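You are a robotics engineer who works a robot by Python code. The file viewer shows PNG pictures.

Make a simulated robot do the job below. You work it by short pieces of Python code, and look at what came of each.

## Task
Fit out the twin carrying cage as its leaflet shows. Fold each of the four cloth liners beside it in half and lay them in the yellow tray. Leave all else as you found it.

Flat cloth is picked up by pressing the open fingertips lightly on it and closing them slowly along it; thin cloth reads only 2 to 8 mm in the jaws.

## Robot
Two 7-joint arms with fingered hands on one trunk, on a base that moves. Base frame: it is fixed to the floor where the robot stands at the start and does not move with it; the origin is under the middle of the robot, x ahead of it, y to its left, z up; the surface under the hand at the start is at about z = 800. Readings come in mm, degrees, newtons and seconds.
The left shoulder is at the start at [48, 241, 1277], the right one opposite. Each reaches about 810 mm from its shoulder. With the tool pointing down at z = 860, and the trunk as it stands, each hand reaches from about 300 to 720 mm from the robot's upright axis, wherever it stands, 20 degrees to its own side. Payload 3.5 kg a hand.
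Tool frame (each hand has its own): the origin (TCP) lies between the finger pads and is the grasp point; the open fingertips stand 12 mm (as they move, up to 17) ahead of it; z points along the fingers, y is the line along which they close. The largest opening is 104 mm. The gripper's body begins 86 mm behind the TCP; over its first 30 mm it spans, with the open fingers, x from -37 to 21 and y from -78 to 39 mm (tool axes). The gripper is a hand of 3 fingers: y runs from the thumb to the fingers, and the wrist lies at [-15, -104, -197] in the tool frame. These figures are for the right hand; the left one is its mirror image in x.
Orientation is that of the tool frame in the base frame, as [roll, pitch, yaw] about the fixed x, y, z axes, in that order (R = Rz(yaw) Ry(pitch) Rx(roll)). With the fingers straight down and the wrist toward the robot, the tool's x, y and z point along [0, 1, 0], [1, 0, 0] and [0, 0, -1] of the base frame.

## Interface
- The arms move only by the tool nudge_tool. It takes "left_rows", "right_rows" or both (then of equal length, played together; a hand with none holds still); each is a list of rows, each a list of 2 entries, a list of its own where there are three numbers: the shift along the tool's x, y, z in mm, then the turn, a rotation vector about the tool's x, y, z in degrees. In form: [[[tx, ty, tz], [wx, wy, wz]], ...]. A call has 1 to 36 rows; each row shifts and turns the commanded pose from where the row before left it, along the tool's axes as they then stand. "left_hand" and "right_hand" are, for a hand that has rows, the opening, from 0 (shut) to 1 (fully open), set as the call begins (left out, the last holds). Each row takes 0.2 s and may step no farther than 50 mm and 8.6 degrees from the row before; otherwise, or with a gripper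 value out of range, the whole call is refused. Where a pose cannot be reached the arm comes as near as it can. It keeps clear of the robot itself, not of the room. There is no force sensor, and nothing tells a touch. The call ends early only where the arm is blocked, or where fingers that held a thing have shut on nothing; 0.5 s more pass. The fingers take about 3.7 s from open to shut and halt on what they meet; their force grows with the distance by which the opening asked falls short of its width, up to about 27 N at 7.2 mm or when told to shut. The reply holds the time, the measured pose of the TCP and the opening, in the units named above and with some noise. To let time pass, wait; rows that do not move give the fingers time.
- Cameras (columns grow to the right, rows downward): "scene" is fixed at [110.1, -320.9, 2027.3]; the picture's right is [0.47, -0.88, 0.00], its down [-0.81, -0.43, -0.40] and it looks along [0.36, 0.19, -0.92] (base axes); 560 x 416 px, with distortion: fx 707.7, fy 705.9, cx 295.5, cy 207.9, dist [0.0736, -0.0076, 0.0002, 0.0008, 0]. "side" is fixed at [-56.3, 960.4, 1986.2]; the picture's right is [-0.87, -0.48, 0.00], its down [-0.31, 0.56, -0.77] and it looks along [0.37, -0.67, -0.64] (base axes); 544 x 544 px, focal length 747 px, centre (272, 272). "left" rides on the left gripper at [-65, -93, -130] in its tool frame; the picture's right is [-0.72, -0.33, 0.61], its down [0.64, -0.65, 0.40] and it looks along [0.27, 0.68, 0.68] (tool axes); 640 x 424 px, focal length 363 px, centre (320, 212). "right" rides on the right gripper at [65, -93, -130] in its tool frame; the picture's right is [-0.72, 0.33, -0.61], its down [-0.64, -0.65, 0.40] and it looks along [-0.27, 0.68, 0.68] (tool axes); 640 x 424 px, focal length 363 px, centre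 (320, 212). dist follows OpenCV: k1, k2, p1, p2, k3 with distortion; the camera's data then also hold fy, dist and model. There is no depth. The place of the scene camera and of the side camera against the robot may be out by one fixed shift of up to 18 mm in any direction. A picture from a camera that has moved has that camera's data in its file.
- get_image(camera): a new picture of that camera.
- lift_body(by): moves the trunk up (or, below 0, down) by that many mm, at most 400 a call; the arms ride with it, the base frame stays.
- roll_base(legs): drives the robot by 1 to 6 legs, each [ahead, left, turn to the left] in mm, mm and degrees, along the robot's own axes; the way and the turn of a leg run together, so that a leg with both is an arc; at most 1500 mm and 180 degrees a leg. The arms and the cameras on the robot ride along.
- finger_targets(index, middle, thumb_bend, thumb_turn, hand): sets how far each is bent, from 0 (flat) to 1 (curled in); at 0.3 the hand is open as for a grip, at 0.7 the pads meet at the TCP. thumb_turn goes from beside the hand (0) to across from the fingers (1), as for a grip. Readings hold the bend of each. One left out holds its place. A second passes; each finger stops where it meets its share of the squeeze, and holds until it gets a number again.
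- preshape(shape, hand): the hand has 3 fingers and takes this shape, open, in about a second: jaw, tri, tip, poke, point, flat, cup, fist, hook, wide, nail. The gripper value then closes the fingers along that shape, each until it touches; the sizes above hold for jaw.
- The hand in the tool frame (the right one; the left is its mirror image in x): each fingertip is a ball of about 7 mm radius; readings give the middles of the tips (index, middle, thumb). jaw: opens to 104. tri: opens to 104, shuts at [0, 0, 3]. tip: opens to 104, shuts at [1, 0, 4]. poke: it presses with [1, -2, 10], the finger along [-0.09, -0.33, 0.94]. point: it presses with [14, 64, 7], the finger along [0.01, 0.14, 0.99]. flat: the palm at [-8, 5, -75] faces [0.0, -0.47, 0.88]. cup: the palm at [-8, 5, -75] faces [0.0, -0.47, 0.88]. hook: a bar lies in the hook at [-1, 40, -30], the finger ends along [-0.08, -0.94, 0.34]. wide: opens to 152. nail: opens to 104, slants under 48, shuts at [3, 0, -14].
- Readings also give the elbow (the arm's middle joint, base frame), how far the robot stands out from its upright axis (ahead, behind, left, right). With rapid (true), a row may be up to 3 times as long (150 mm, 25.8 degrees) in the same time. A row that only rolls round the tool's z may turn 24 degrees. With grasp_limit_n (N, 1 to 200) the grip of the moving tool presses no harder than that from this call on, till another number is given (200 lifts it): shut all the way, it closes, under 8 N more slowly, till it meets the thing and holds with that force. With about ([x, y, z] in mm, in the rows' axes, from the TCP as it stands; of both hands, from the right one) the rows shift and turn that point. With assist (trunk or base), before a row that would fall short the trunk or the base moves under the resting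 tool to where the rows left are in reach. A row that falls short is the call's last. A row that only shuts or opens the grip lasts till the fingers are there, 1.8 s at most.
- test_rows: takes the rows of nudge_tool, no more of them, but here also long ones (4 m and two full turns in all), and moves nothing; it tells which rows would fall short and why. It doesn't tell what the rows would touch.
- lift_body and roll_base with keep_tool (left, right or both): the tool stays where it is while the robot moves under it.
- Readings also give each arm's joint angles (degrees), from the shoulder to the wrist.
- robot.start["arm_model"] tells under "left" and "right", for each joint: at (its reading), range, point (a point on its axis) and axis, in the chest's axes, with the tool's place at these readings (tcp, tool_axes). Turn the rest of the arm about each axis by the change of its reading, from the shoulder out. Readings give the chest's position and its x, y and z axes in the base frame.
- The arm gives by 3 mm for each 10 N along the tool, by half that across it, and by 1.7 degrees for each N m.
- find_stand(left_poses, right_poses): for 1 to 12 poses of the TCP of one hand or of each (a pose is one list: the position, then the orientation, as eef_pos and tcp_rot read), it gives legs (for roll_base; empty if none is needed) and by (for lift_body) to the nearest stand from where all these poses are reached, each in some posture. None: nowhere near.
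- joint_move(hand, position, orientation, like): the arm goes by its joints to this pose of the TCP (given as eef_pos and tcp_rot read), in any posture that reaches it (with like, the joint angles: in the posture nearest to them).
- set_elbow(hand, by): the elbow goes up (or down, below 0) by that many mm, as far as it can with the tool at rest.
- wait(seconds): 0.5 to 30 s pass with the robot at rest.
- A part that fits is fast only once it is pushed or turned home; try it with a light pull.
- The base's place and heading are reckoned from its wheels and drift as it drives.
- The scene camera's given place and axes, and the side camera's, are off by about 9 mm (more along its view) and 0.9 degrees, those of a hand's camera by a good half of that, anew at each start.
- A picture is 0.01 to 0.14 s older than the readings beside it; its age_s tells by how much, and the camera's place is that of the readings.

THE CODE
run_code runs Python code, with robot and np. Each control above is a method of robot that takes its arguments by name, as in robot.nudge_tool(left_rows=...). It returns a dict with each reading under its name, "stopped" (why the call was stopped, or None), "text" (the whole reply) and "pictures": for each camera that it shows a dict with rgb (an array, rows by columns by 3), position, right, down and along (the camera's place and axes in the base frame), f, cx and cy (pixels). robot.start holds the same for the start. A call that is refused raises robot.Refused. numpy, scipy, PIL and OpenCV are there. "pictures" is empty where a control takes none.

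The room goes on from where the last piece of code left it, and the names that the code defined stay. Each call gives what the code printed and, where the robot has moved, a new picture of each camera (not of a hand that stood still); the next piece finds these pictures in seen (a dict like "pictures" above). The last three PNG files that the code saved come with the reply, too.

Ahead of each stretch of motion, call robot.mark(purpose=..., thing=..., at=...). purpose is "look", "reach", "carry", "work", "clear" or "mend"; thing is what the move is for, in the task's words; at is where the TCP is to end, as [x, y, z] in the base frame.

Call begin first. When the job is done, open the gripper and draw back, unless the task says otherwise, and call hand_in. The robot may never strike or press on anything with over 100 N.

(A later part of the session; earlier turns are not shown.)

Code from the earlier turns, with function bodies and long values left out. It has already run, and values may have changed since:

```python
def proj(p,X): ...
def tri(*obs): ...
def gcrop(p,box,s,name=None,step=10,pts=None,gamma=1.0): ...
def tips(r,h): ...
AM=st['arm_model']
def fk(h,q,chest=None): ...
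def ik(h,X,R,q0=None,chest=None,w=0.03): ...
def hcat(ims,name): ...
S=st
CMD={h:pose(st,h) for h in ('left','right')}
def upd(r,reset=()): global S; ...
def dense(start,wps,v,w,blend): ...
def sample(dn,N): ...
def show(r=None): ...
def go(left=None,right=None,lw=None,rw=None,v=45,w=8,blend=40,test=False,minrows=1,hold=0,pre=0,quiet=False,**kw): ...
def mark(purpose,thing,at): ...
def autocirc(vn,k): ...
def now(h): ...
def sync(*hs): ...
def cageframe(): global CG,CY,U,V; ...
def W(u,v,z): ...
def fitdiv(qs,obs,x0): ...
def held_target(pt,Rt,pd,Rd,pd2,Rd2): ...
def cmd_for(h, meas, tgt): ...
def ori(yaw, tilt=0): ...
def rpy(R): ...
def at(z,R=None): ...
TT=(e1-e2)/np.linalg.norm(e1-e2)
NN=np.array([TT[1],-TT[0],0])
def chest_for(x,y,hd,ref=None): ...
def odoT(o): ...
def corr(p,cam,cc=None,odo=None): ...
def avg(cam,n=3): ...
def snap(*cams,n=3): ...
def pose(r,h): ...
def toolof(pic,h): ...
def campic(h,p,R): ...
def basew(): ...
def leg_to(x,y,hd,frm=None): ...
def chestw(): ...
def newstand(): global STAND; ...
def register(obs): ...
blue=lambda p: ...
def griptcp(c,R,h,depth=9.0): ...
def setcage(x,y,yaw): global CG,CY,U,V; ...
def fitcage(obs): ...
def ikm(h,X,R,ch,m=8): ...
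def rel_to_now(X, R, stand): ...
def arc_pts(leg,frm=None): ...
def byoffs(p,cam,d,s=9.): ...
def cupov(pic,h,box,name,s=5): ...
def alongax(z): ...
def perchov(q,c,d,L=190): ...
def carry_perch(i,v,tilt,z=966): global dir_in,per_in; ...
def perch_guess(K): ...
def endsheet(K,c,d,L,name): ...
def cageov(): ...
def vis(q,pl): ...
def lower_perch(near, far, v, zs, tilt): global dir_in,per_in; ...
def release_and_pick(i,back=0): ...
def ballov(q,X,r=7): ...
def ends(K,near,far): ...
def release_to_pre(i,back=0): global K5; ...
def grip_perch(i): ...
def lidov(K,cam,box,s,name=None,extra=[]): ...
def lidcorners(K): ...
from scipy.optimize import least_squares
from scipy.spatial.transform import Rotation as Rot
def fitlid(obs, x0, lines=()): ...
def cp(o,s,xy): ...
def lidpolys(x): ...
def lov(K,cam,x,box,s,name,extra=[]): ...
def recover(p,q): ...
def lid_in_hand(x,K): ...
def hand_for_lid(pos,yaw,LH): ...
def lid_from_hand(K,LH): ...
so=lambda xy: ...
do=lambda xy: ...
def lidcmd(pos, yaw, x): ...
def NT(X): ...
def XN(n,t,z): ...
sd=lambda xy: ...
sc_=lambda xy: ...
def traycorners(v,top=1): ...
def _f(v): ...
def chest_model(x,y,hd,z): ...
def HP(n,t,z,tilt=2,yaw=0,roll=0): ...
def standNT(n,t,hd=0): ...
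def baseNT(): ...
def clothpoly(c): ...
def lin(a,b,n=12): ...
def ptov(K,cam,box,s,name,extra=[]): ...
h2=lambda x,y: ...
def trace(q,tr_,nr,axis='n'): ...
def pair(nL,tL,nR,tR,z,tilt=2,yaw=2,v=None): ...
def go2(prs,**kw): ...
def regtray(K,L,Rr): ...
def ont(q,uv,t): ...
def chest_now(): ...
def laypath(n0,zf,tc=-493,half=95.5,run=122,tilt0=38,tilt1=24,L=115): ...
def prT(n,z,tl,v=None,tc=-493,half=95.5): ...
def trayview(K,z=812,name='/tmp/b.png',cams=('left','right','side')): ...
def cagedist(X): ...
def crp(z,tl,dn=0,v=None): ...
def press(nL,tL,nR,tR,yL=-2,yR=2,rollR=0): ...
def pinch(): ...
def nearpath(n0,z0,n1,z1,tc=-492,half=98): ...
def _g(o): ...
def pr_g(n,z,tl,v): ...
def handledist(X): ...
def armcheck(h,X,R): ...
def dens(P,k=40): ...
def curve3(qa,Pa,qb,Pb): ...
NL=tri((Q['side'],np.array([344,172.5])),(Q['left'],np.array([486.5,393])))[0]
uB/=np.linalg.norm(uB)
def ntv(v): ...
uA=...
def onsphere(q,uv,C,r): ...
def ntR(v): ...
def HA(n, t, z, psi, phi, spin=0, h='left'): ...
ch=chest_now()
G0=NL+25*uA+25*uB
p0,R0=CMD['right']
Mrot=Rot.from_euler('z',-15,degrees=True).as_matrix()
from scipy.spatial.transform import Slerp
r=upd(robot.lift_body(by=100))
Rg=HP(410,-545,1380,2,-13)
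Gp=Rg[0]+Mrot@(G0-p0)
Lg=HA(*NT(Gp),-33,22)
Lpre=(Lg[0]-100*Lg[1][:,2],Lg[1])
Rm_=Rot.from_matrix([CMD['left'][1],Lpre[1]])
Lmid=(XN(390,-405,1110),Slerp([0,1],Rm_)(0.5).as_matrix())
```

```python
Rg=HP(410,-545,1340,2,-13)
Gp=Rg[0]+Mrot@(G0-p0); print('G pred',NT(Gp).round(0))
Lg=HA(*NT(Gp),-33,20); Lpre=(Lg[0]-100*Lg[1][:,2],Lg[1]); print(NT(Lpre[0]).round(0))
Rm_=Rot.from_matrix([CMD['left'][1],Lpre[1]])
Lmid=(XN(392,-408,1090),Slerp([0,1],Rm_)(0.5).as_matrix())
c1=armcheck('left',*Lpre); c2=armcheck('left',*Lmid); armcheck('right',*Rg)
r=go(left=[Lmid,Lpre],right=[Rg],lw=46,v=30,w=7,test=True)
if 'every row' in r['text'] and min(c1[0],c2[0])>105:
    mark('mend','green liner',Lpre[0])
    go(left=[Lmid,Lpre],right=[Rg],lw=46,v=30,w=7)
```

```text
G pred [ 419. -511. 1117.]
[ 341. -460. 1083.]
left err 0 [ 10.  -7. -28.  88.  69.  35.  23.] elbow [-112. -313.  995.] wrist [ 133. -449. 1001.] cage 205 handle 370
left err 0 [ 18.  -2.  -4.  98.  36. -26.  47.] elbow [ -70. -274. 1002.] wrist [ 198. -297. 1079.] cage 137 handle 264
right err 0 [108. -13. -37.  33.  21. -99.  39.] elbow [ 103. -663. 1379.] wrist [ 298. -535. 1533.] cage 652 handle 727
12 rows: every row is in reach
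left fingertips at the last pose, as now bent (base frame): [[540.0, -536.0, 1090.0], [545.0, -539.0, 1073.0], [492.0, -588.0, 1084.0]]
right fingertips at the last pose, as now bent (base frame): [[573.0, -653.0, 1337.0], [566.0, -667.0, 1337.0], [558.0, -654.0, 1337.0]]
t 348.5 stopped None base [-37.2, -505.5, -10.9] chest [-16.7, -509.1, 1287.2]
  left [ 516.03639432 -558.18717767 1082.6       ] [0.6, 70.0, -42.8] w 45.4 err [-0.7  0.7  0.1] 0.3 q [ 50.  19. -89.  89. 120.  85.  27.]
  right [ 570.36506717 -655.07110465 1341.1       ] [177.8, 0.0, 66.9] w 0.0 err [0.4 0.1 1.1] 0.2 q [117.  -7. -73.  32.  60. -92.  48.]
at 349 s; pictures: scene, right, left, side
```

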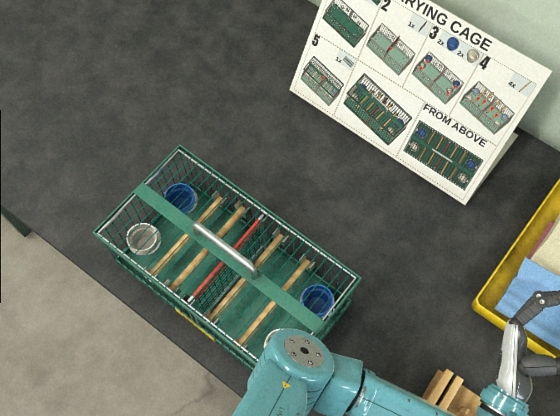

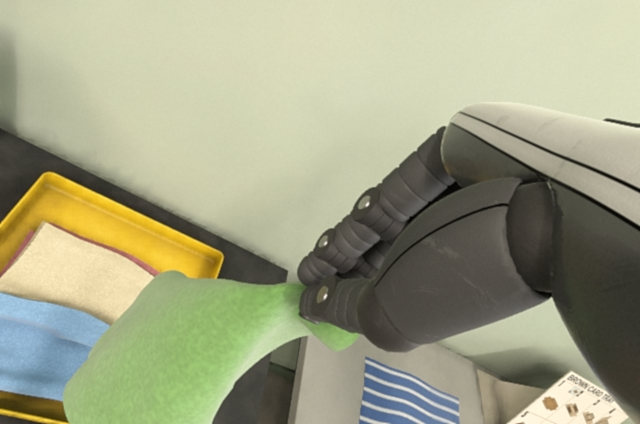

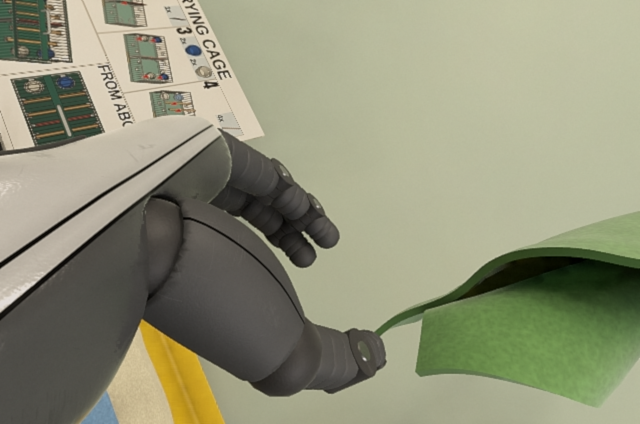

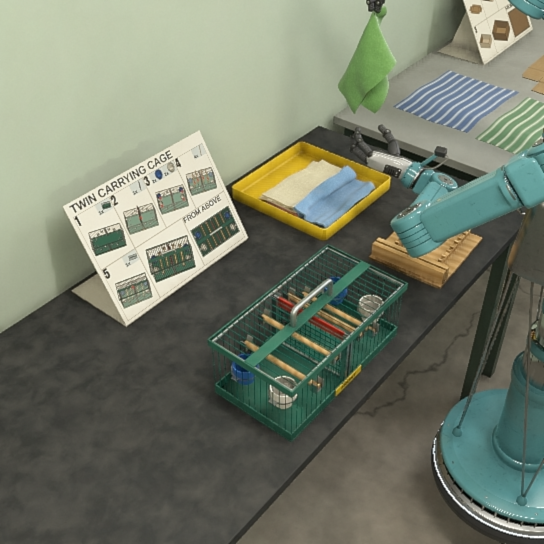

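```python
K=snap('side','left','right',n=6)
Q={c:corr(K[c],c) for c in K}
NLp=Rg[0]+Mrot@(NL-p0)
pts=np.array([NLp+Mrot@uA*s for s in range(0,90,10)]+[NLp+Mrot@uB*s for s in range(0,110,10)])
gcrop(K['side'],(325,0,415,165),6,'a.png',step=10,pts=proj(Q['side'],pts))
gcrop(K['left'],(280,180,640,424),4,'b.png',step=20,gamma=0.75,pts=proj(Q['left'],pts))
print(NT(Q['left']['position']).round(0), NT(tips(S,'left')).round(0), NT(np.array(S['left_elbow'])) if 'left_elbow' in S else [k for k in S if 'elbow' in k])
```

```text
[ 169. -454. 1096.] [[ 358. -435. 1089.]
 [ 362. -437. 1073.]
 [ 326. -487. 1084.]] [  42.23703234 -196.96367785 1081.        ]
at 349 s; pictures: a.png, b.png
```

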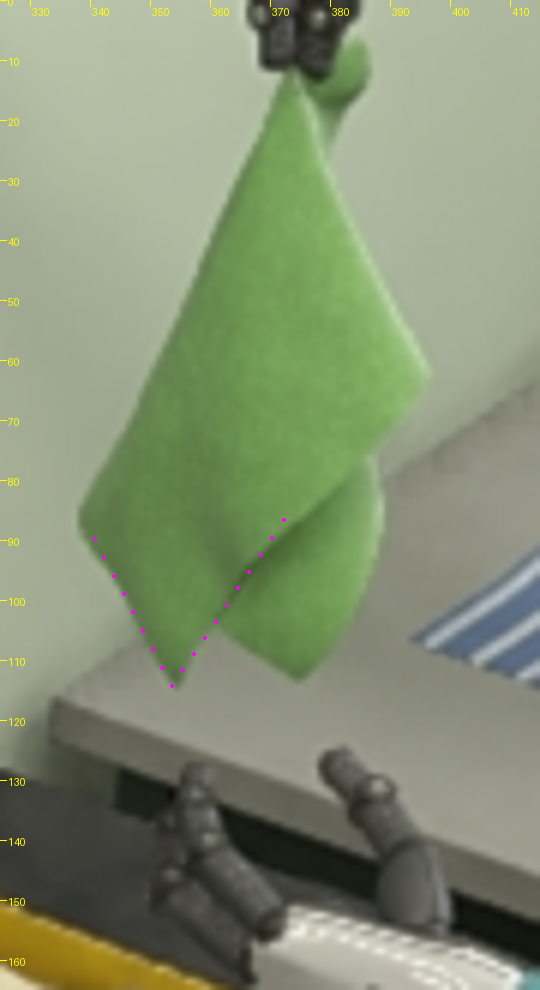

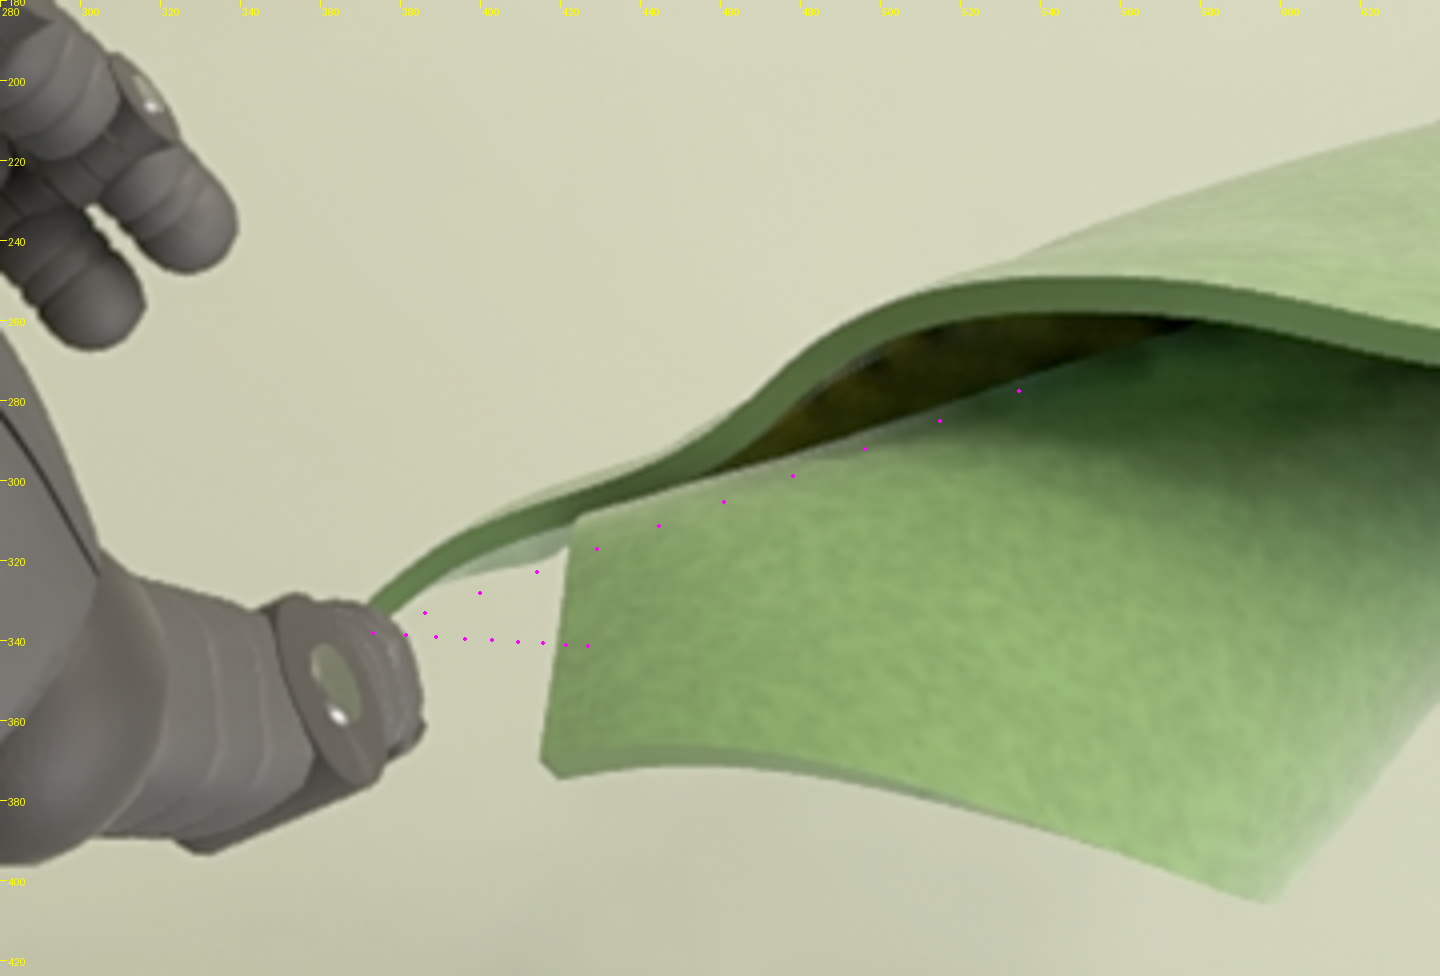

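```python
print('B');EB=curve3(Q['left'],[(374,332),(390,319),(410,310),(440,300),(460,289),(480,271),(510,256),(560,254),(630,265)],Q['side'],[(354.5,115),(357,109),(361,103),(365,96.5),(371,89),(379,82),(386,75),(397,63)])
print('FL',[(NT(x).round(0),e) for x,e in[tri((Q['side'],np.array([374.5,113.5])),(Q['left'],np.array([418.,372])))]])
print('inner bottom edge');E2=curve3(Q['left'],[(418,355),(420,340),(421,325),(423,312)],Q['side'],[(374.5,113.5),(368,109.5),(361,104),(350,97),(340,90)])
print('inner far edge');E3=curve3(Q['left'],[(450,368),(500,377),(550,389),(597,404)],Q['side'],[(374.5,113.5),(381,107),(386,97),(389,85),(387,76)])
print('NL pred',NT(NLp).round(0))
```

```text
B
(374, 332) [355. 115.] [ 406. -496. 1086.] 0.0
(390, 319) [356. 111.] [ 400. -493. 1099.] 0.1
(410, 310) [358. 107.] [ 395. -492. 1112.] 0.1
(440, 300) [362. 102.] [ 386. -493. 1129.] 0.2
(460, 289) [364.  98.] [ 380. -492. 1140.] 0.2
(480, 271) [366.  96.] [ 372. -487. 1153.] 0.4
(510, 256) [369.  91.] [ 363. -486. 1167.] 0.2
(560, 254) [375.  85.] [ 352. -493. 1183.] 0.3
(630, 265) [384.  77.] [ 340. -508. 1201.] 0.1
FL [(array([ 359., -513., 1098.]), [array([ 0.1, -0.1]), array([-0.7, -0.2])])]
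inner bottom edge
(418, 355) [370. 111.] [ 370. -510. 1103.] 0.4
(420, 340) [369. 110.] [ 371. -504. 1107.] 0.4
(421, 325) [371. 111.] [ 360. -496. 1111.] 1.3
(423, 312) [370. 111.] [ 359. -490. 1115.] 1.2
inner far edge
(450, 368) [379. 109.] [ 349. -515. 1112.] 0.4
(500, 377) [384. 102.] [ 344. -526. 1129.] 0.5
(550, 389) [387.  93.] [ 345. -540. 1146.] 0.4
(597, 404) [389.  84.] [ 353. -557. 1162.] 0.1
NL pred [ 411. -500. 1084.]
at 349 s; pictures: none, as the robot has not moved
```

```python
GF=XN(361,-507,1124); Pnow=CMD['right'][0].copy()
def Gfor(Rg,dy): return Rg[0]+Rot.from_euler('z',dy,degrees=True).as_matrix()@(GF-Pnow)
for (n,t,z,yaw,psi) in[(410,-545,1340,-13,0),(405,-545,1325,-28,-5),(410,-560,1325,-33,-10),(420,-570,1310,-38,-12)]:
    Rg=HP(n,t,z,2,yaw); Gp=Gfor(Rg,yaw+13); print('G',NT(Gp).round(0),'rel',38+yaw+13-psi)
    armcheck('right',*Rg); Lg=HA(*NT(Gp),psi,22); armcheck('left',*Lg); armcheck('left',Lg[0]-50*Lg[1][:,2],Lg[1])
```

```text
G [ 361. -507. 1124.] rel 38
right err 0 [117.  -7. -73.  33.  60. -92.  48.] elbow [  95. -682. 1409.] wrist [ 298. -535. 1533.] cage 676 handle 742
left err 0 [ 54. -17. -80.  46. 122. 106.  21.] elbow [  48. -378. 1109.] wrist [ 184. -611. 1036.] cage 261 handle 374
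left err 0 [ 48. -13. -81.  57. 117. 112.  16.] elbow [  32. -360. 1082.] wrist [ 137. -611. 1017.] cage 231 handle 356
G [ 368. -496. 1109.] rel 28
right err 0 [117. -13. -76.  25.  56. -96.  59.] elbow [  88. -649. 1405.] wrist [ 300. -506. 1518.] cage 652 handle 712
left err 0 [ 53. -11. -81.  53. 122. 102.  22.] elbow [  51. -349. 1096.] wrist [ 182. -584. 1021.] cage 230 handle 343
left err 0 [ 47.  -7. -83.  63. 118. 109.  19.] elbow [  35. -328. 1072.] wrist [ 136. -580. 1002.] cage 200 handle 323
G [ 377. -508. 1109.] rel 28
right err 1 [119. -19. -77.  11.  56. -94.  56.] elbow [  76. -623. 1407.] wrist [ 308. -512. 1518.] cage 642 handle 707
left err 0 [ 53. -10. -82.  53. 122.  98.  24.] elbow [  53. -344. 1097.] wrist [ 184. -580. 1021.] cage 228 handle 338
left err 0 [ 48.  -5. -84.  65. 118. 104.  20.] elbow [  39. -320. 1073.] wrist [ 139. -572. 1002.] cage 193 handle 314
G [ 392. -515. 1094.] rel 25
right err 4 [117. -18. -78.  11.  54. -94.  61.] elbow [  81. -625. 1398.] wrist [ 317. -516. 1501.] cage 637 handle 701
left err 0 [ 54. -13. -82.  44. 123.  93.  30.] elbow [  50. -362. 1102.] wrist [ 197. -580. 1006.] cage 244 handle 357
left err 0 [ 48.  -7. -84.  58. 119. 100.  26.] elbow [  38. -330. 1076.] wrist [ 151. -570.  987.] cage 203 handle 325
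at 349 s; pictures: none, as the robot has not moved
```

```python
Rg=HP(405,-545,1325,2,-28); Gp=Gfor(Rg,-15)
Lg=HA(*NT(Gp),-7,24); Lpre=(Lg[0]-55*Lg[1][:,2],Lg[1])
r=go(left=[Lpre],right=[Rg],v=25,w=5,test=True)
if 'every row' in r['text']:
    mark('mend','green liner',Lpre[0])
    go(left=[Lpre],right=[Rg],v=25,w=5)
    K=snap('side','left',n=6); Q={c:corr(K[c],c) for c in K}
    pts=np.array([Gp,Gp+Rot.from_euler('z',-15,degrees=True).as_matrix()@(XN(359,-513,1098)-GF)])
    hcat([gcrop(K['side'],(325,0,425,165),5,step=10,pts=proj(Q['side'],pts)),gcrop(K['left'],(280,160,640,424),3.1,step=20,gamma=0.75,pts=proj(Q['left'],pts))],'a.png')
```

```text
7 rows: every row is in reach
left fingertips at the last pose, as now bent (base frame): [[497.0, -557.0, 1094.0], [502.0, -559.0, 1078.0], [480.0, -616.0, 1088.0]]
right fingertips at the last pose, as now bent (base frame): [[569.0, -653.0, 1322.0], [558.0, -665.0, 1322.0], [555.0, -652.0, 1322.0]]
t 351.2 stopped None base [-37.2, -505.5, -10.9] chest [-17.4, -509.1, 1289.7]
  left [ 488.24388246 -583.4954033  1086.7       ] [-0.5, 66.0, -17.7] w 45.4 err [-0.6  0.8  0.1] 0.2 q [ 45.  -6. -82.  64. 114. 106.  21.]
  right [ 565.8649194  -654.57243634 1325.1       ] [178.1, 0.0, 51.8] w 0.0 err [ 0.8 -0.3  0.1] 0.1 q [118. -14. -80.  24.  60. -95.  59.]
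at 352 s; pictures: scene, right, left, side, a.png
```

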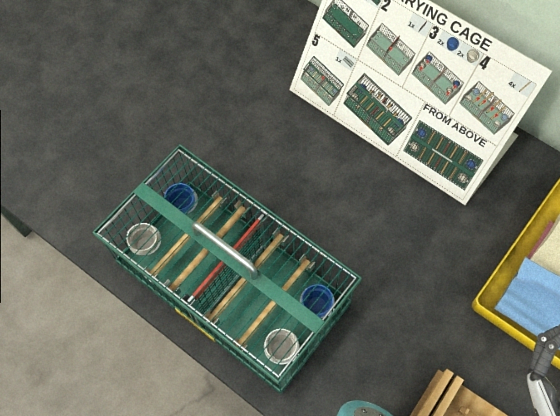

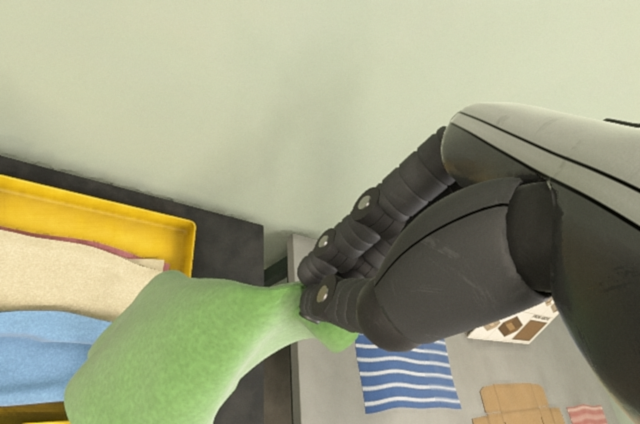

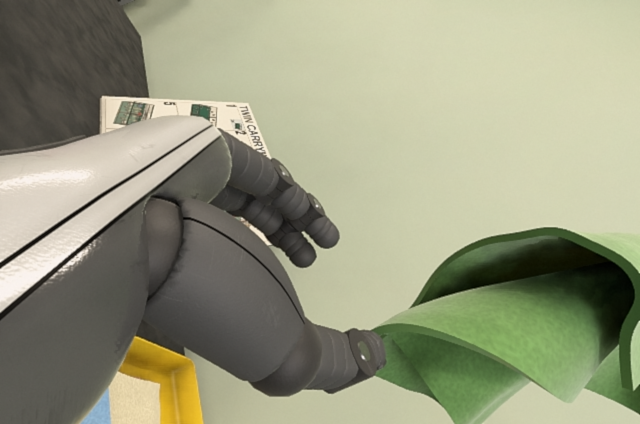

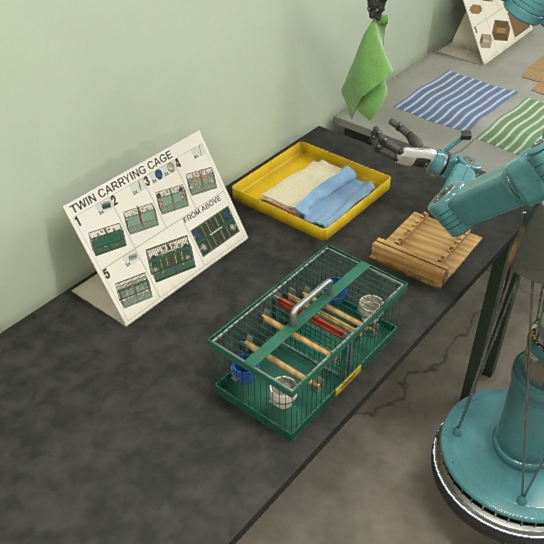

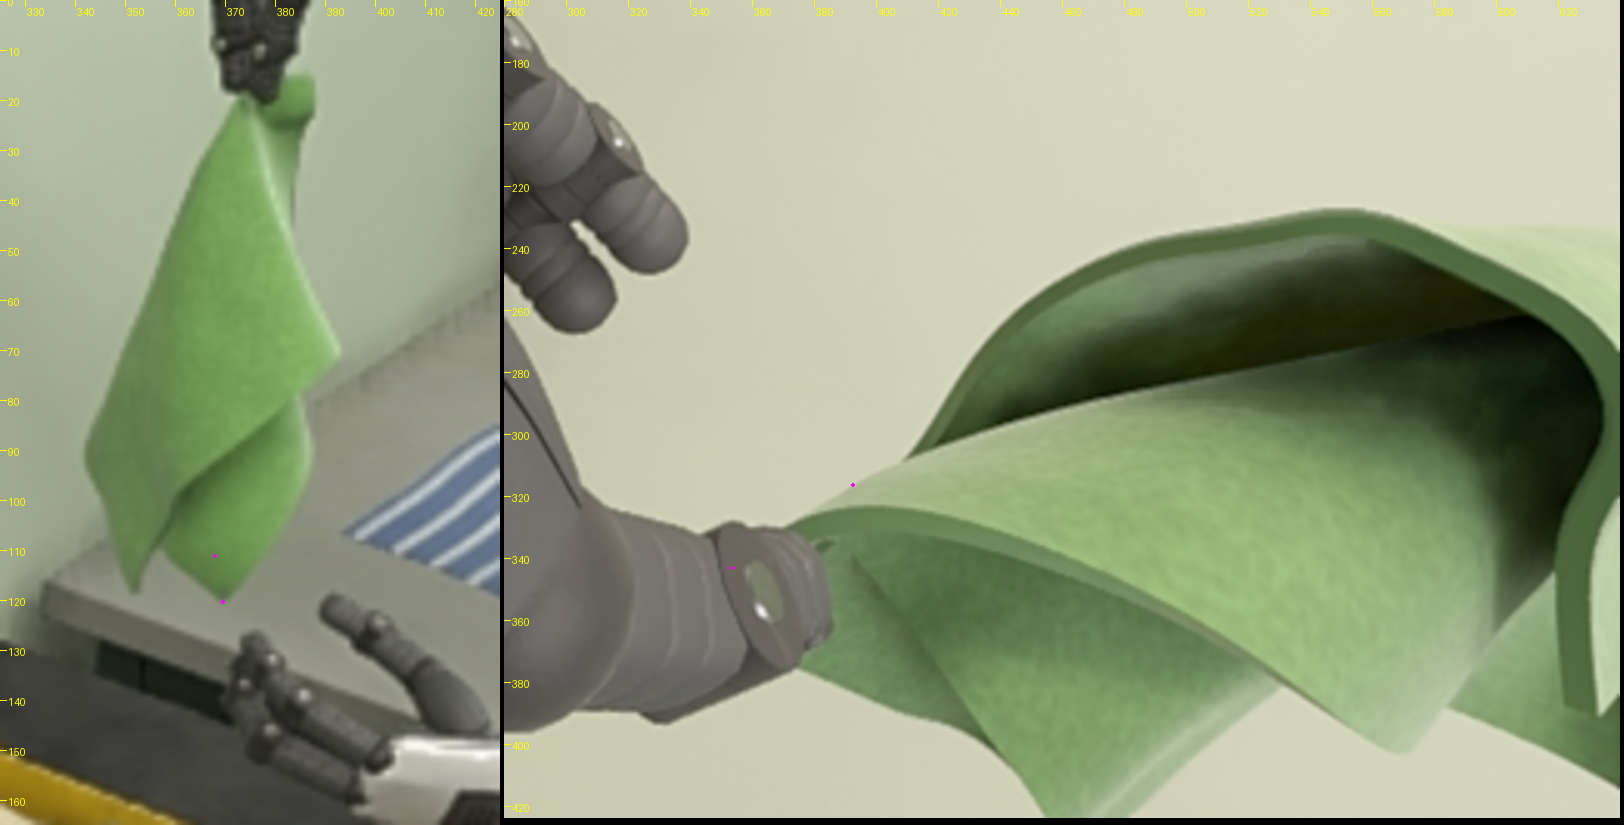

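```python
mark('mend','green liner',Lg[0])
Lg2=(Lg[0]-1*Lg[1][:,2],Lg[1])
go(left=[Lg2],v=18)
K=snap('side','left',n=4); Q={c:corr(K[c],c) for c in K}
hcat([gcrop(K['side'],(325,50,425,150),7,step=10),gcrop(K['left'],(250,140,560,424),2.8,step=20,gamma=0.75)],'a.png')
```

```text
t 353.5 stopped None base [-37.2, -505.5, -10.9] chest [-17.3, -509.2, 1289.2]
  left [ 535.44820092 -598.08143496 1108.8       ] [-0.5, 66.0, -17.8] w 45.4 err [-0.5  0.7  0.2] 0.3 q [ 51. -10. -80.  53. 119. 101.  24.]
  right [ 565.764949   -654.67246592 1325.2       ] [178.1, 0.0, 51.9] w 0.0 err [ 0.7 -0.4  0.2] 0.1 q [118. -14. -80.  24.  60. -95.  59.]
at 354 s; pictures: scene, left, side, a.png
```

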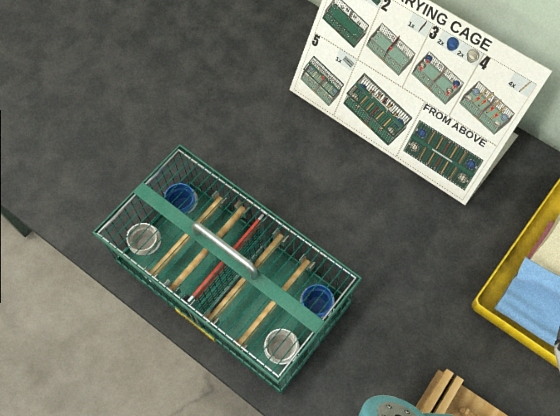

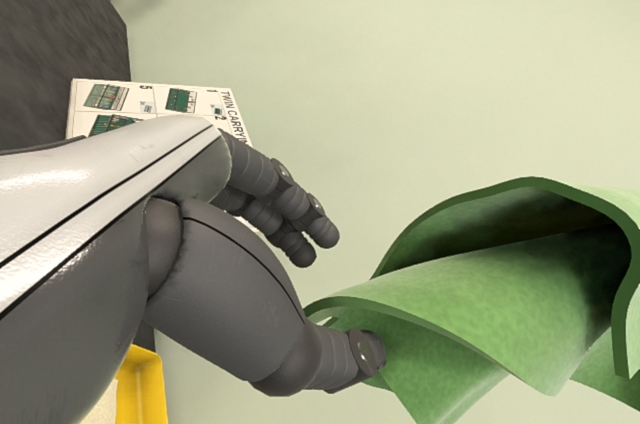

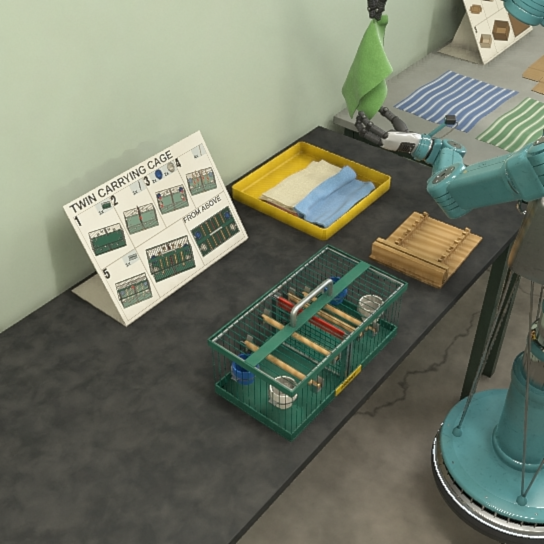

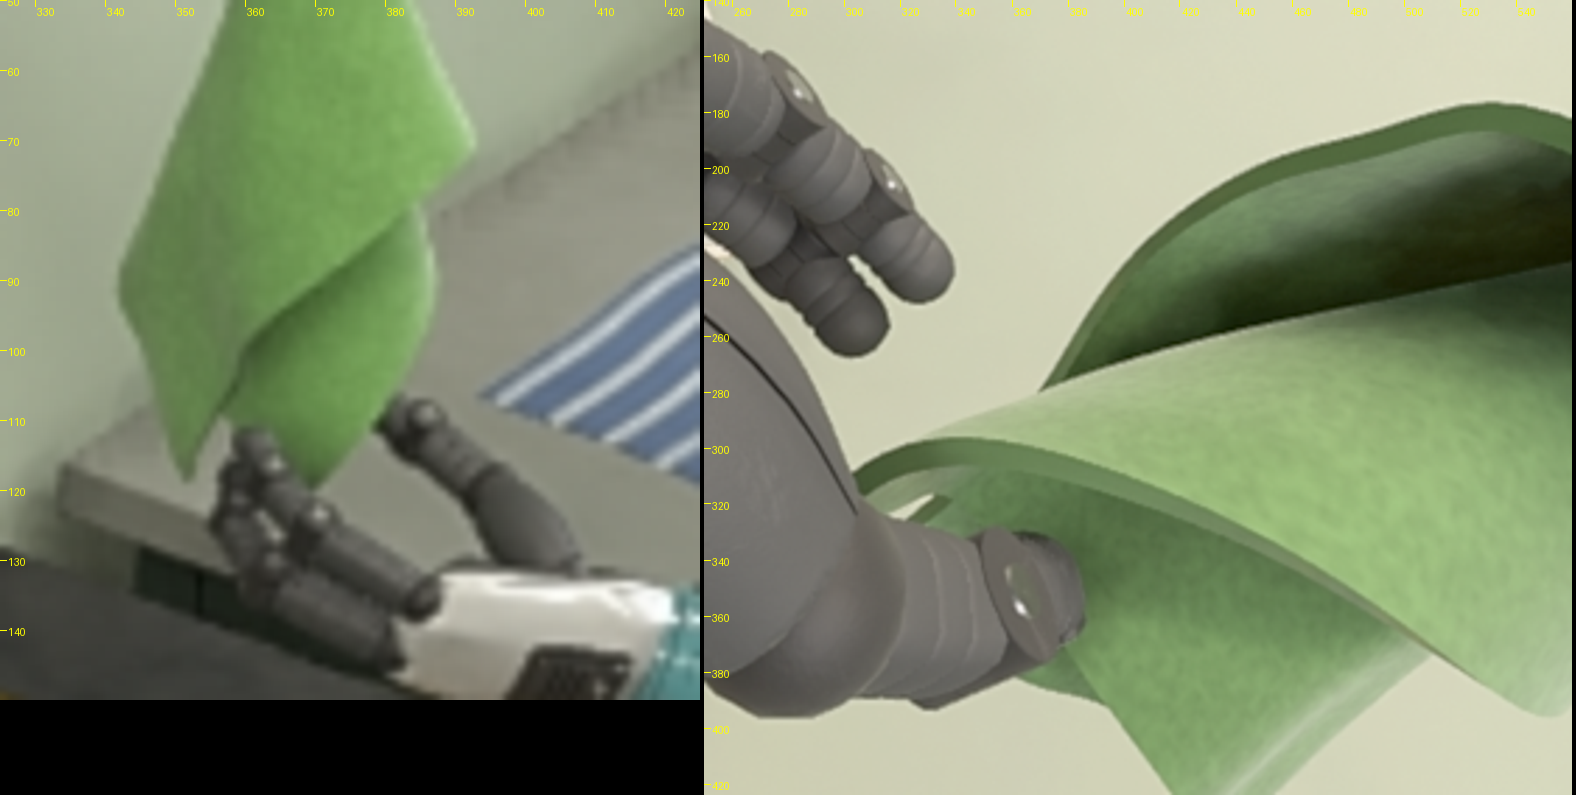

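```python
Lg3=(Lg2[0]+[0,0,3],Lg2[1])
go(left=[Lg3],lw=0,hold=9,grasp_limit_n=27)
print(S['left_fingertips'],S['left_bend'],S['right_fingertips'],S['right_bend'])
K=snap('side','left',n=4); Q={c:corr(K[c],c) for c in K}
hcat([gcrop(K['side'],(325,50,425,150),7,step=10),gcrop(K['left'],(250,140,560,424),2.8,step=20,gamma=0.75)],'a.png')
```

```text
t 355.8 stopped None base [-37.2, -505.5, -10.9] chest [-17.3, -509.2, 1289.2]
  left [ 535.44828969 -598.38143495 1111.6       ] [-0.5, 66.0, -17.8] w 0.0 err [-0.5  0.4  0. ] 0.3 q [ 52. -10. -80.  54. 119. 101.  24.]
  right [ 565.86497858 -654.77243633 1325.2       ] [178.1, 0.0, 51.9] w 0.0 err [ 0.8 -0.5  0.2] 0.1 q [118. -14. -80.  24.  60. -95.  59.]
[[-5.7, 3.2, 4.1], [11.0, 2.6, 4.4], [0.2, -9.9, 4.2]] [0.7, 0.71, 0.7, 1.0] [[5.4, 2.0, 4.5], [-10.2, 1.4, 3.8], [-1.7, -9.6, 2.1]] [0.7, 0.71, 0.68, 1.0]
at 357 s; pictures: scene, left, side, a.png
```

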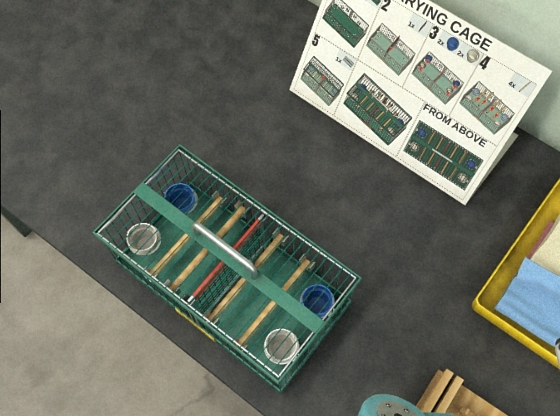

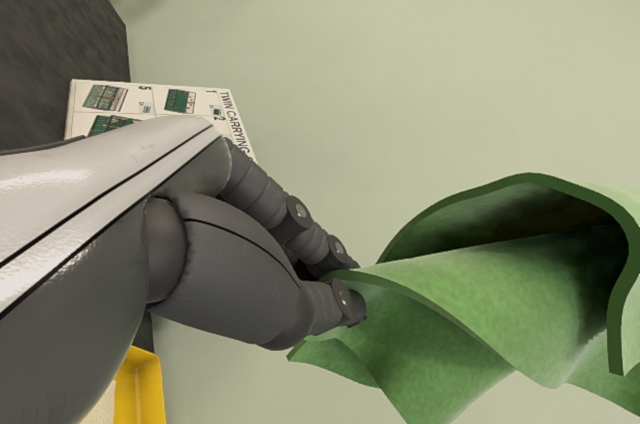

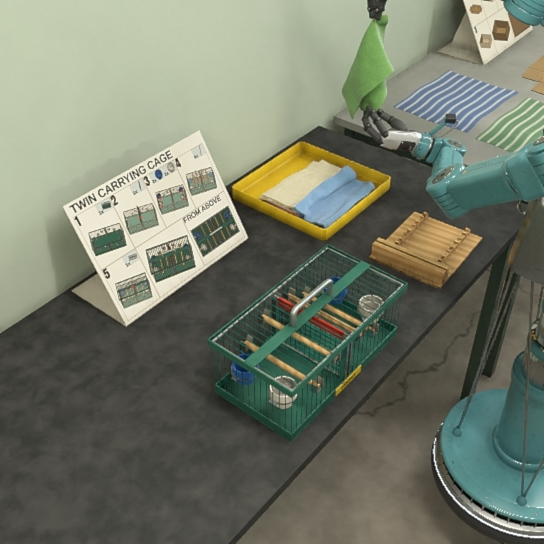

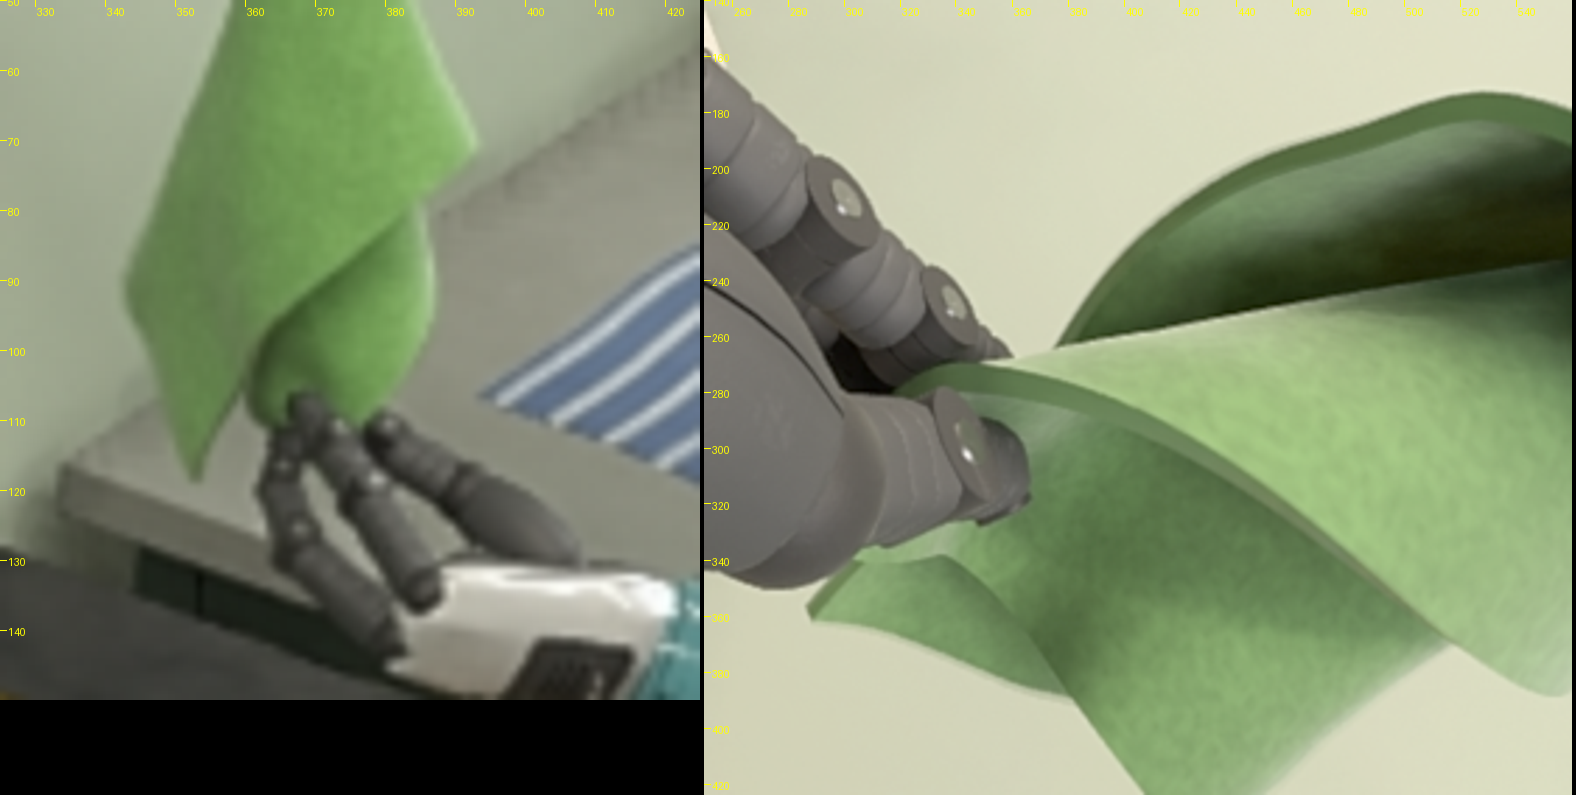

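```python
L2=HP(420,-420,1265,8,-2,0); R2=HP(425,-605,1240,2,2)
sl=Slerp([0,1],Rot.from_matrix([CMD['left'][1],L2[1]])); print(np.degrees((Rot.from_matrix(L2[1])*Rot.from_matrix(CMD['left'][1]).inv()).magnitude()))
L1=(XN(385,-440,1170),sl(0.5).as_matrix()); R1=HP(415,-580,1298,2,-14)
print('mid z axis',ntv(L1[1][:,2]).round(2),'-x',ntv(-L1[1][:,0]).round(2),'y',ntv(L1[1][:,1]).round(2))
def paths(left,right,v,w,blend=40):
    D={h:dense(CMD[h],x,v,w,blend) for h,x in(('left',left),('right',right))}
    N=int(np.ceil(max(d[1][-1] for d in D.values()))); return {h:sample(d,N) for h,d in D.items()}
PS=paths([L1,L2],[R1,R2],25,7)
camo={'left':np.array([-65,-93,-130.]),'right':np.array([65,-93,-130.])}
def body(h,p,R):
    s=-1 if h=='left' else 1
    return p+np.array([[0,0,0],[0,20,-60],[0,-30,-60],[0,-20,-120],[65*s,-93,-130],[-15*s,-104,-197]])@R.T
for a,b in zip(PS['left'],PS['right']):
    d=np.linalg.norm(body('left',*a)[:,None]-body('right',*b)[None],axis=2)
    print(NT(a[0]).round(0),NT(b[0]).round(0),'dist %.0f  min body %.0f'%(d[0,0],d.min()),np.unravel_index(d.argmin(),d.shape))
go(left=[L1,L2],right=[R1,R2],v=25,w=7,test=True)
```

```text
127.78002357232181
mid z axis [ 0.76 -0.46 -0.45] -x [ 0.06 -0.64  0.76] y [0.65 0.61 0.46]
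[ 367. -493. 1114.] [ 405. -546. 1325.] dist 220  min body 220 (0, 0)
[ 369. -487. 1120.] [ 406. -547. 1323.] dist 215  min body 215 (0, 0)
[ 371. -481. 1127.] [ 407. -550. 1321.] dist 209  min body 209 (0, 0)
[ 373. -475. 1133.] [ 408. -555. 1318.] dist 204  min body 204 (0, 0)
[ 375. -469. 1139.] [ 409. -560. 1314.] dist 199  min body 199 (0, 0)
[ 377. -464. 1145.] [ 411. -564. 1309.] dist 196  min body 196 (0, 0)
[ 379. -458. 1151.] [ 412. -569. 1305.] dist 192  min body 192 (0, 0)
[ 381. -452. 1158.] [ 413. -573. 1300.] dist 190  min body 190 (0, 0)
[ 384. -447. 1165.] [ 415. -577. 1295.] dist 187  min body 187 (0, 0)
[ 386. -443. 1173.] [ 416. -581. 1290.] dist 184  min body 184 (0, 0)
[ 389. -439. 1181.] [ 417. -585. 1284.] dist 180  min body 180 (0, 0)
[ 393. -436. 1190.] [ 418. -588. 1278.] dist 177  min body 164 (4, 4)
[ 396. -434. 1200.] [ 420. -591. 1272.] dist 175  min body 143 (4, 4)
[ 400. -431. 1210.] [ 421. -594. 1265.] dist 173  min body 123 (4, 4)
[ 404. -429. 1220.] [ 422. -597. 1259.] dist 173  min body 105 (4, 4)
[ 407. -427. 1231.] [ 423. -600. 1253.] dist 174  min body 89 (4, 4)
[ 411. -425. 1241.] [ 424. -602. 1247.] dist 177  min body 78 (4, 4)
[ 415. -423. 1251.] [ 424. -604. 1243.] dist 181  min body 71 (4, 4)
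[ 418. -421. 1261.] [ 425. -605. 1241.] dist 185  min body 67 (4, 4)
[ 420. -420. 1265.] [ 425. -605. 1240.] dist 187  min body 66 (4, 4)
20 rows: left hand would fall short: row 13, 14, 15, 16, 17, 18, 19, 20 (row 13: the arm would meet the robot's body; short by 7.0 mm and 4.0 degrees; another posture of the arm reaches the last pose; with assist the robot looks for a place from which the rows are in reach)
left fingertips at the last pose, as now bent (base frame): [[602.0, -543.0, 1261.0], [605.0, -525.0, 1261.0], [591.0, -533.0, 1259.0]]
right fingertips at the last pose, as now bent (base frame): [[576.0, -713.0, 1236.0], [572.0, -729.0, 1236.0], [562.0, -719.0, 1237.0]]
at 357 s; pictures: scene, side
```

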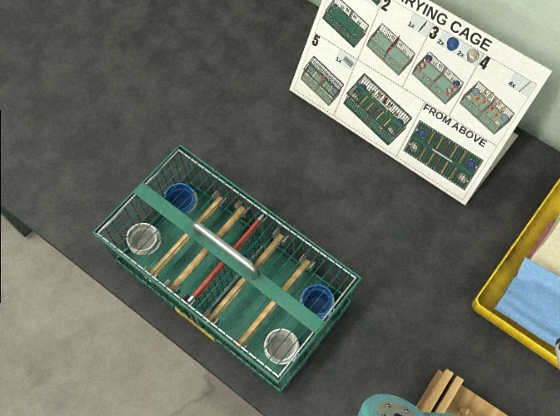

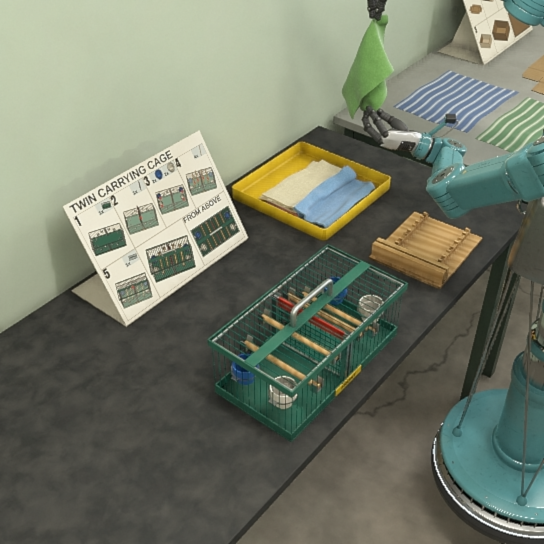

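```python
def chk(left,right,v=25,w=7,blend=40,every=2):
    PS=paths(left,right,v,w,blend)
    for a,b in list(zip(PS['left'],PS['right']))[::-every][::-1]:
        d=np.linalg.norm(body('left',*a)[:,None]-body('right',*b)[None],axis=2)
        print(NT(a[0]).round(0),NT(b[0]).round(0),'dist %.0f  min body %.0f'%(d[0,0],d.min()),np.unravel_index(d.argmin(),d.shape))
    return go(left=left,right=right,v=v,w=w,blend=blend,test=True)
Lw=[HA(395,-455,1150,-45,-5),HP(420,-425,1215,12,-2,-48),HP(430,-415,1262,8,-2,-5)]
Rw=[HP(418,-580,1298,2,-14),HP(430,-605,1245,2,2)]
r=chk(Lw,Rw)
q=S['left_joint angles']
for wp in Lw:
    q,e=ik('left',*wp,q0=q,chest=chest_now(),w=0.01); print(q.round(0),round(e,1))
```

```text
[ 372. -487. 1119.] [ 406. -547. 1324.] dist 215  min body 215 (0, 0)
[ 380. -476. 1130.] [ 408. -553. 1319.] dist 206  min body 206 (0, 0)
[ 389. -464. 1142.] [ 411. -561. 1312.] dist 197  min body 197 (0, 0)
[ 396. -454. 1156.] [ 414. -569. 1305.] dist 189  min body 189 (0, 0)
[ 404. -444. 1173.] [ 417. -577. 1296.] dist 181  min body 181 (0, 0)
[ 410. -436. 1190.] [ 420. -584. 1287.] dist 176  min body 172 (4, 4)
[ 417. -429. 1208.] [ 423. -590. 1276.] dist 175  min body 151 (4, 4)
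[ 422. -423. 1224.] [ 425. -595. 1266.] dist 177  min body 130 (4, 4)
[ 425. -420. 1239.] [ 428. -600. 1255.] dist 181  min body 110 (4, 4)
[ 428. -417. 1252.] [ 429. -604. 1247.] dist 187  min body 92 (4, 4)
[ 430. -415. 1262.] [ 430. -605. 1245.] dist 191  min body 79 (4, 4)
22 rows: left hand would fall short: row 9, 10, 11, 12, 13, 14, 15, 16, 17, 18, 19, 20, 21 (row 9: joint 5 at its end (1 is at the shoulder); short by 5.0 mm and 3.0 degrees; another posture of the arm reaches the last pose; with assist the robot looks for a place from which the rows are in reach)
left fingertips at the last pose, as now bent (base frame): [[612.0, -540.0, 1259.0], [615.0, -522.0, 1258.0], [601.0, -531.0, 1257.0]]
right fingertips at the last pose, as now bent (base frame): [[580.0, -714.0, 1242.0], [577.0, -730.0, 1242.0], [567.0, -720.0, 1242.0]]
[ 68.  32. -84. 106. 160.  66.  -3.] 0.0
[ 131.   26. -144.   90.  161.    6.   24.] 2.1
[ 139.    7. -144.   70.  120.  -37.   51.] 0.0
at 357 s; pictures: scene, side
```

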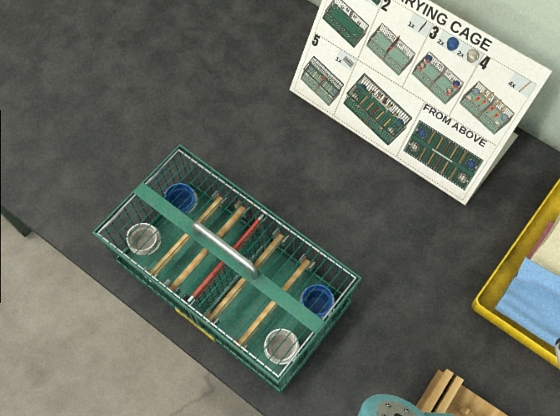

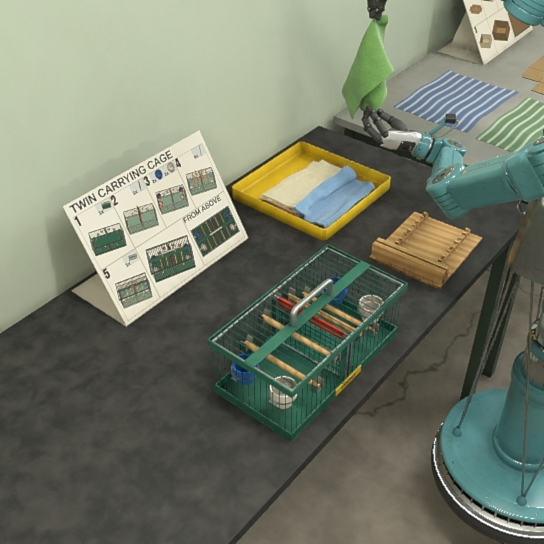

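```python
ch=chest_now()
def jpath(h,q0,q1,Xs,wq=None):
    rg=np.array(AM[h]['range']); out=[]; n=len(Xs)
    wq=np.array(wq if wq is not None else [1,1,1,1,2,2,2])
    for i,X in enumerate(Xs):
        s=(i+1)/n; qn=np.array(q0)*(1-s)+np.array(q1)*s
        f=lambda q:np.r_[(fk(h,q,ch)[0]-X)*3,wq*(q-qn)*0.3]
        q=least_squares(f,np.clip(qn,rg[:,0]+4,rg[:,1]-4),bounds=(rg[:,0]+3,rg[:,1]-3)).x
        out.append((np.array(X),fk(h,q,ch)[1],q))
    return out
Lend=HP(430,-415,1262,8,-2,-5)
q1,e=ik('left',*Lend,q0=[100,10,-65,60,60,-80,45],chest=ch,w=0.01); print(q1.round(0),e)
Xs=[XN(*p) for p in[(378,-474,1130),(389,-455,1150),(400,-438,1175),(411,-425,1203),(421,-418,1233),(430,-415,1262)]]
JP=jpath('left',S['left_joint angles'],q1,Xs)
for X,R_,q in JP: print(NT(X).round(0),q.round(0),'z',ntv(R_[:,2]).round(2),'-x',ntv(-R_[:,0]).round(2))
Lw=[(X,R_) for X,R_,q in JP[:-1]]+[Lend]
r=chk(Lw,Rw)
```

```text
[ 99.  18. -67.  70.  55. -81.  48.] 0.001119437326599954
[ 378. -474. 1130.] [ 48.  10. -76.  74. 105.  77.  29.] z [ 0.73 -0.49  0.47] -x [-0.47  0.14  0.87]
[ 389. -455. 1150.] [ 53.  30. -74.  85.  95.  45.  33.] z [ 0.48 -0.85  0.21] -x [-0.47 -0.04  0.88]
[ 400. -438. 1175.] [ 66.  42. -73.  90.  87.  11.  37.] z [ 0.29 -0.92 -0.25] -x [-0.47 -0.37  0.8 ]
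[ 411. -425. 1203.] [ 80.  42. -72.  89.  78. -23.  40.] z [ 0.21 -0.73 -0.65] -x [-0.43 -0.67  0.6 ]
[ 421. -418. 1233.] [ 92.  33. -69.  83.  68. -55.  44.] z [ 0.18 -0.4  -0.9 ] -x [-0.3  -0.89  0.34]
[ 430. -415. 1262.] [ 99.  18. -67.  70.  55. -81.  48.] z [ 0.14 -0.09 -0.99] -x [-0.03 -1.    0.09]
[ 368. -493. 1114.] [ 405. -545. 1325.] dist 220  min body 220 (0, 0)
[ 374. -481. 1124.] [ 406. -548. 1322.] dist 212  min body 212 (0, 0)
[ 380. -470. 1134.] [ 408. -554. 1318.] dist 204  min body 204 (0, 0)
[ 385. -461. 1144.] [ 411. -562. 1312.] dist 198  min body 198 (0, 0)
[ 390. -453. 1154.] [ 414. -569. 1305.] dist 192  min body 192 (0, 0)
[ 395. -445. 1164.] [ 417. -576. 1298.] dist 188  min body 188 (0, 0)
[ 400. -438. 1176.] [ 419. -582. 1290.] dist 184  min body 184 (0, 0)
[ 406. -431. 1190.] [ 422. -588. 1281.] dist 182  min body 182 (0, 0)
[ 411. -425. 1204.] [ 424. -593. 1271.] dist 181  min body 181 (0, 0)
[ 417. -421. 1220.] [ 426. -597. 1262.] dist 181  min body 165 (4, 4)
[ 422. -418. 1236.] [ 428. -601. 1253.] dist 184  min body 133 (4, 4)
[ 427. -416. 1251.] [ 430. -604. 1247.] dist 188  min body 101 (4, 4)
[ 430. -415. 1262.] [ 430. -605. 1245.] dist 191  min body 79 (4, 4)
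25 rows: every row is in reach
left fingertips at the last pose, as now bent (base frame): [[613.0, -540.0, 1259.0], [616.0, -523.0, 1257.0], [602.0, -531.0, 1257.0]]
right fingertips at the last pose, as now bent (base frame): [[580.0, -714.0, 1241.0], [577.0, -730.0, 1241.0], [567.0, -720.0, 1242.0]]
at 357 s; pictures: scene, side
```

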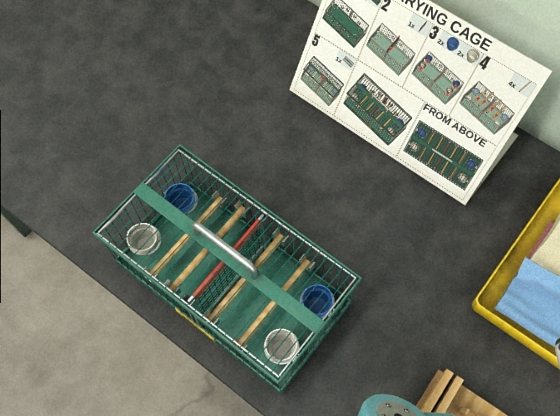

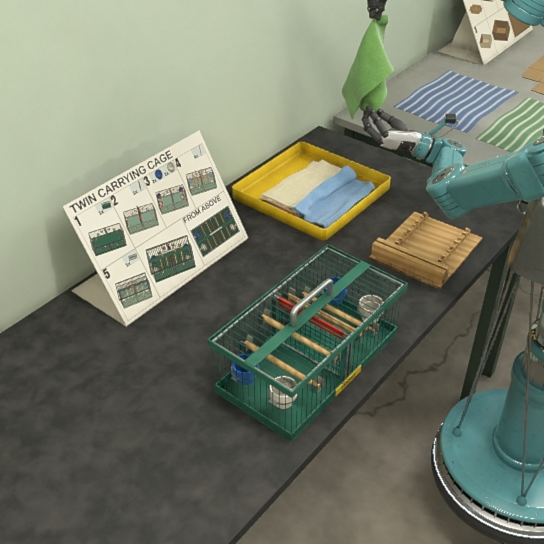

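```python
mark('mend','green liner',Lend[0])
go(left=Lw,right=Rw,v=25,w=7)
K=snap('side','left','right',n=4); Q={c:corr(K[c],c) for c in K}
gcrop(K['side'],(290,0,430,180),5,'a.png',step=10)
```

```text
t 362.1 stopped None base [-37.2, -505.5, -10.9] chest [-17.2, -509.2, 1288.7]
  left [ 612.32828173 -530.7586812  1261.9       ] [171.6, 5.0, 77.8] w 0.0 err [-0.2 -0.1 -0.1] 0.2 q [ 138.    9. -141.   71.  115.  -39.   53.]
  right [ 579.18353256 -717.46849777 1245.3       ] [178.1, -0.1, 81.7] w 0.0 err [0.  0.3 0.3] 0.2 q [106.  15. -79.  60.  67. -79.  43.]
at 363 s; pictures: scene, right, left, side, a.png
```

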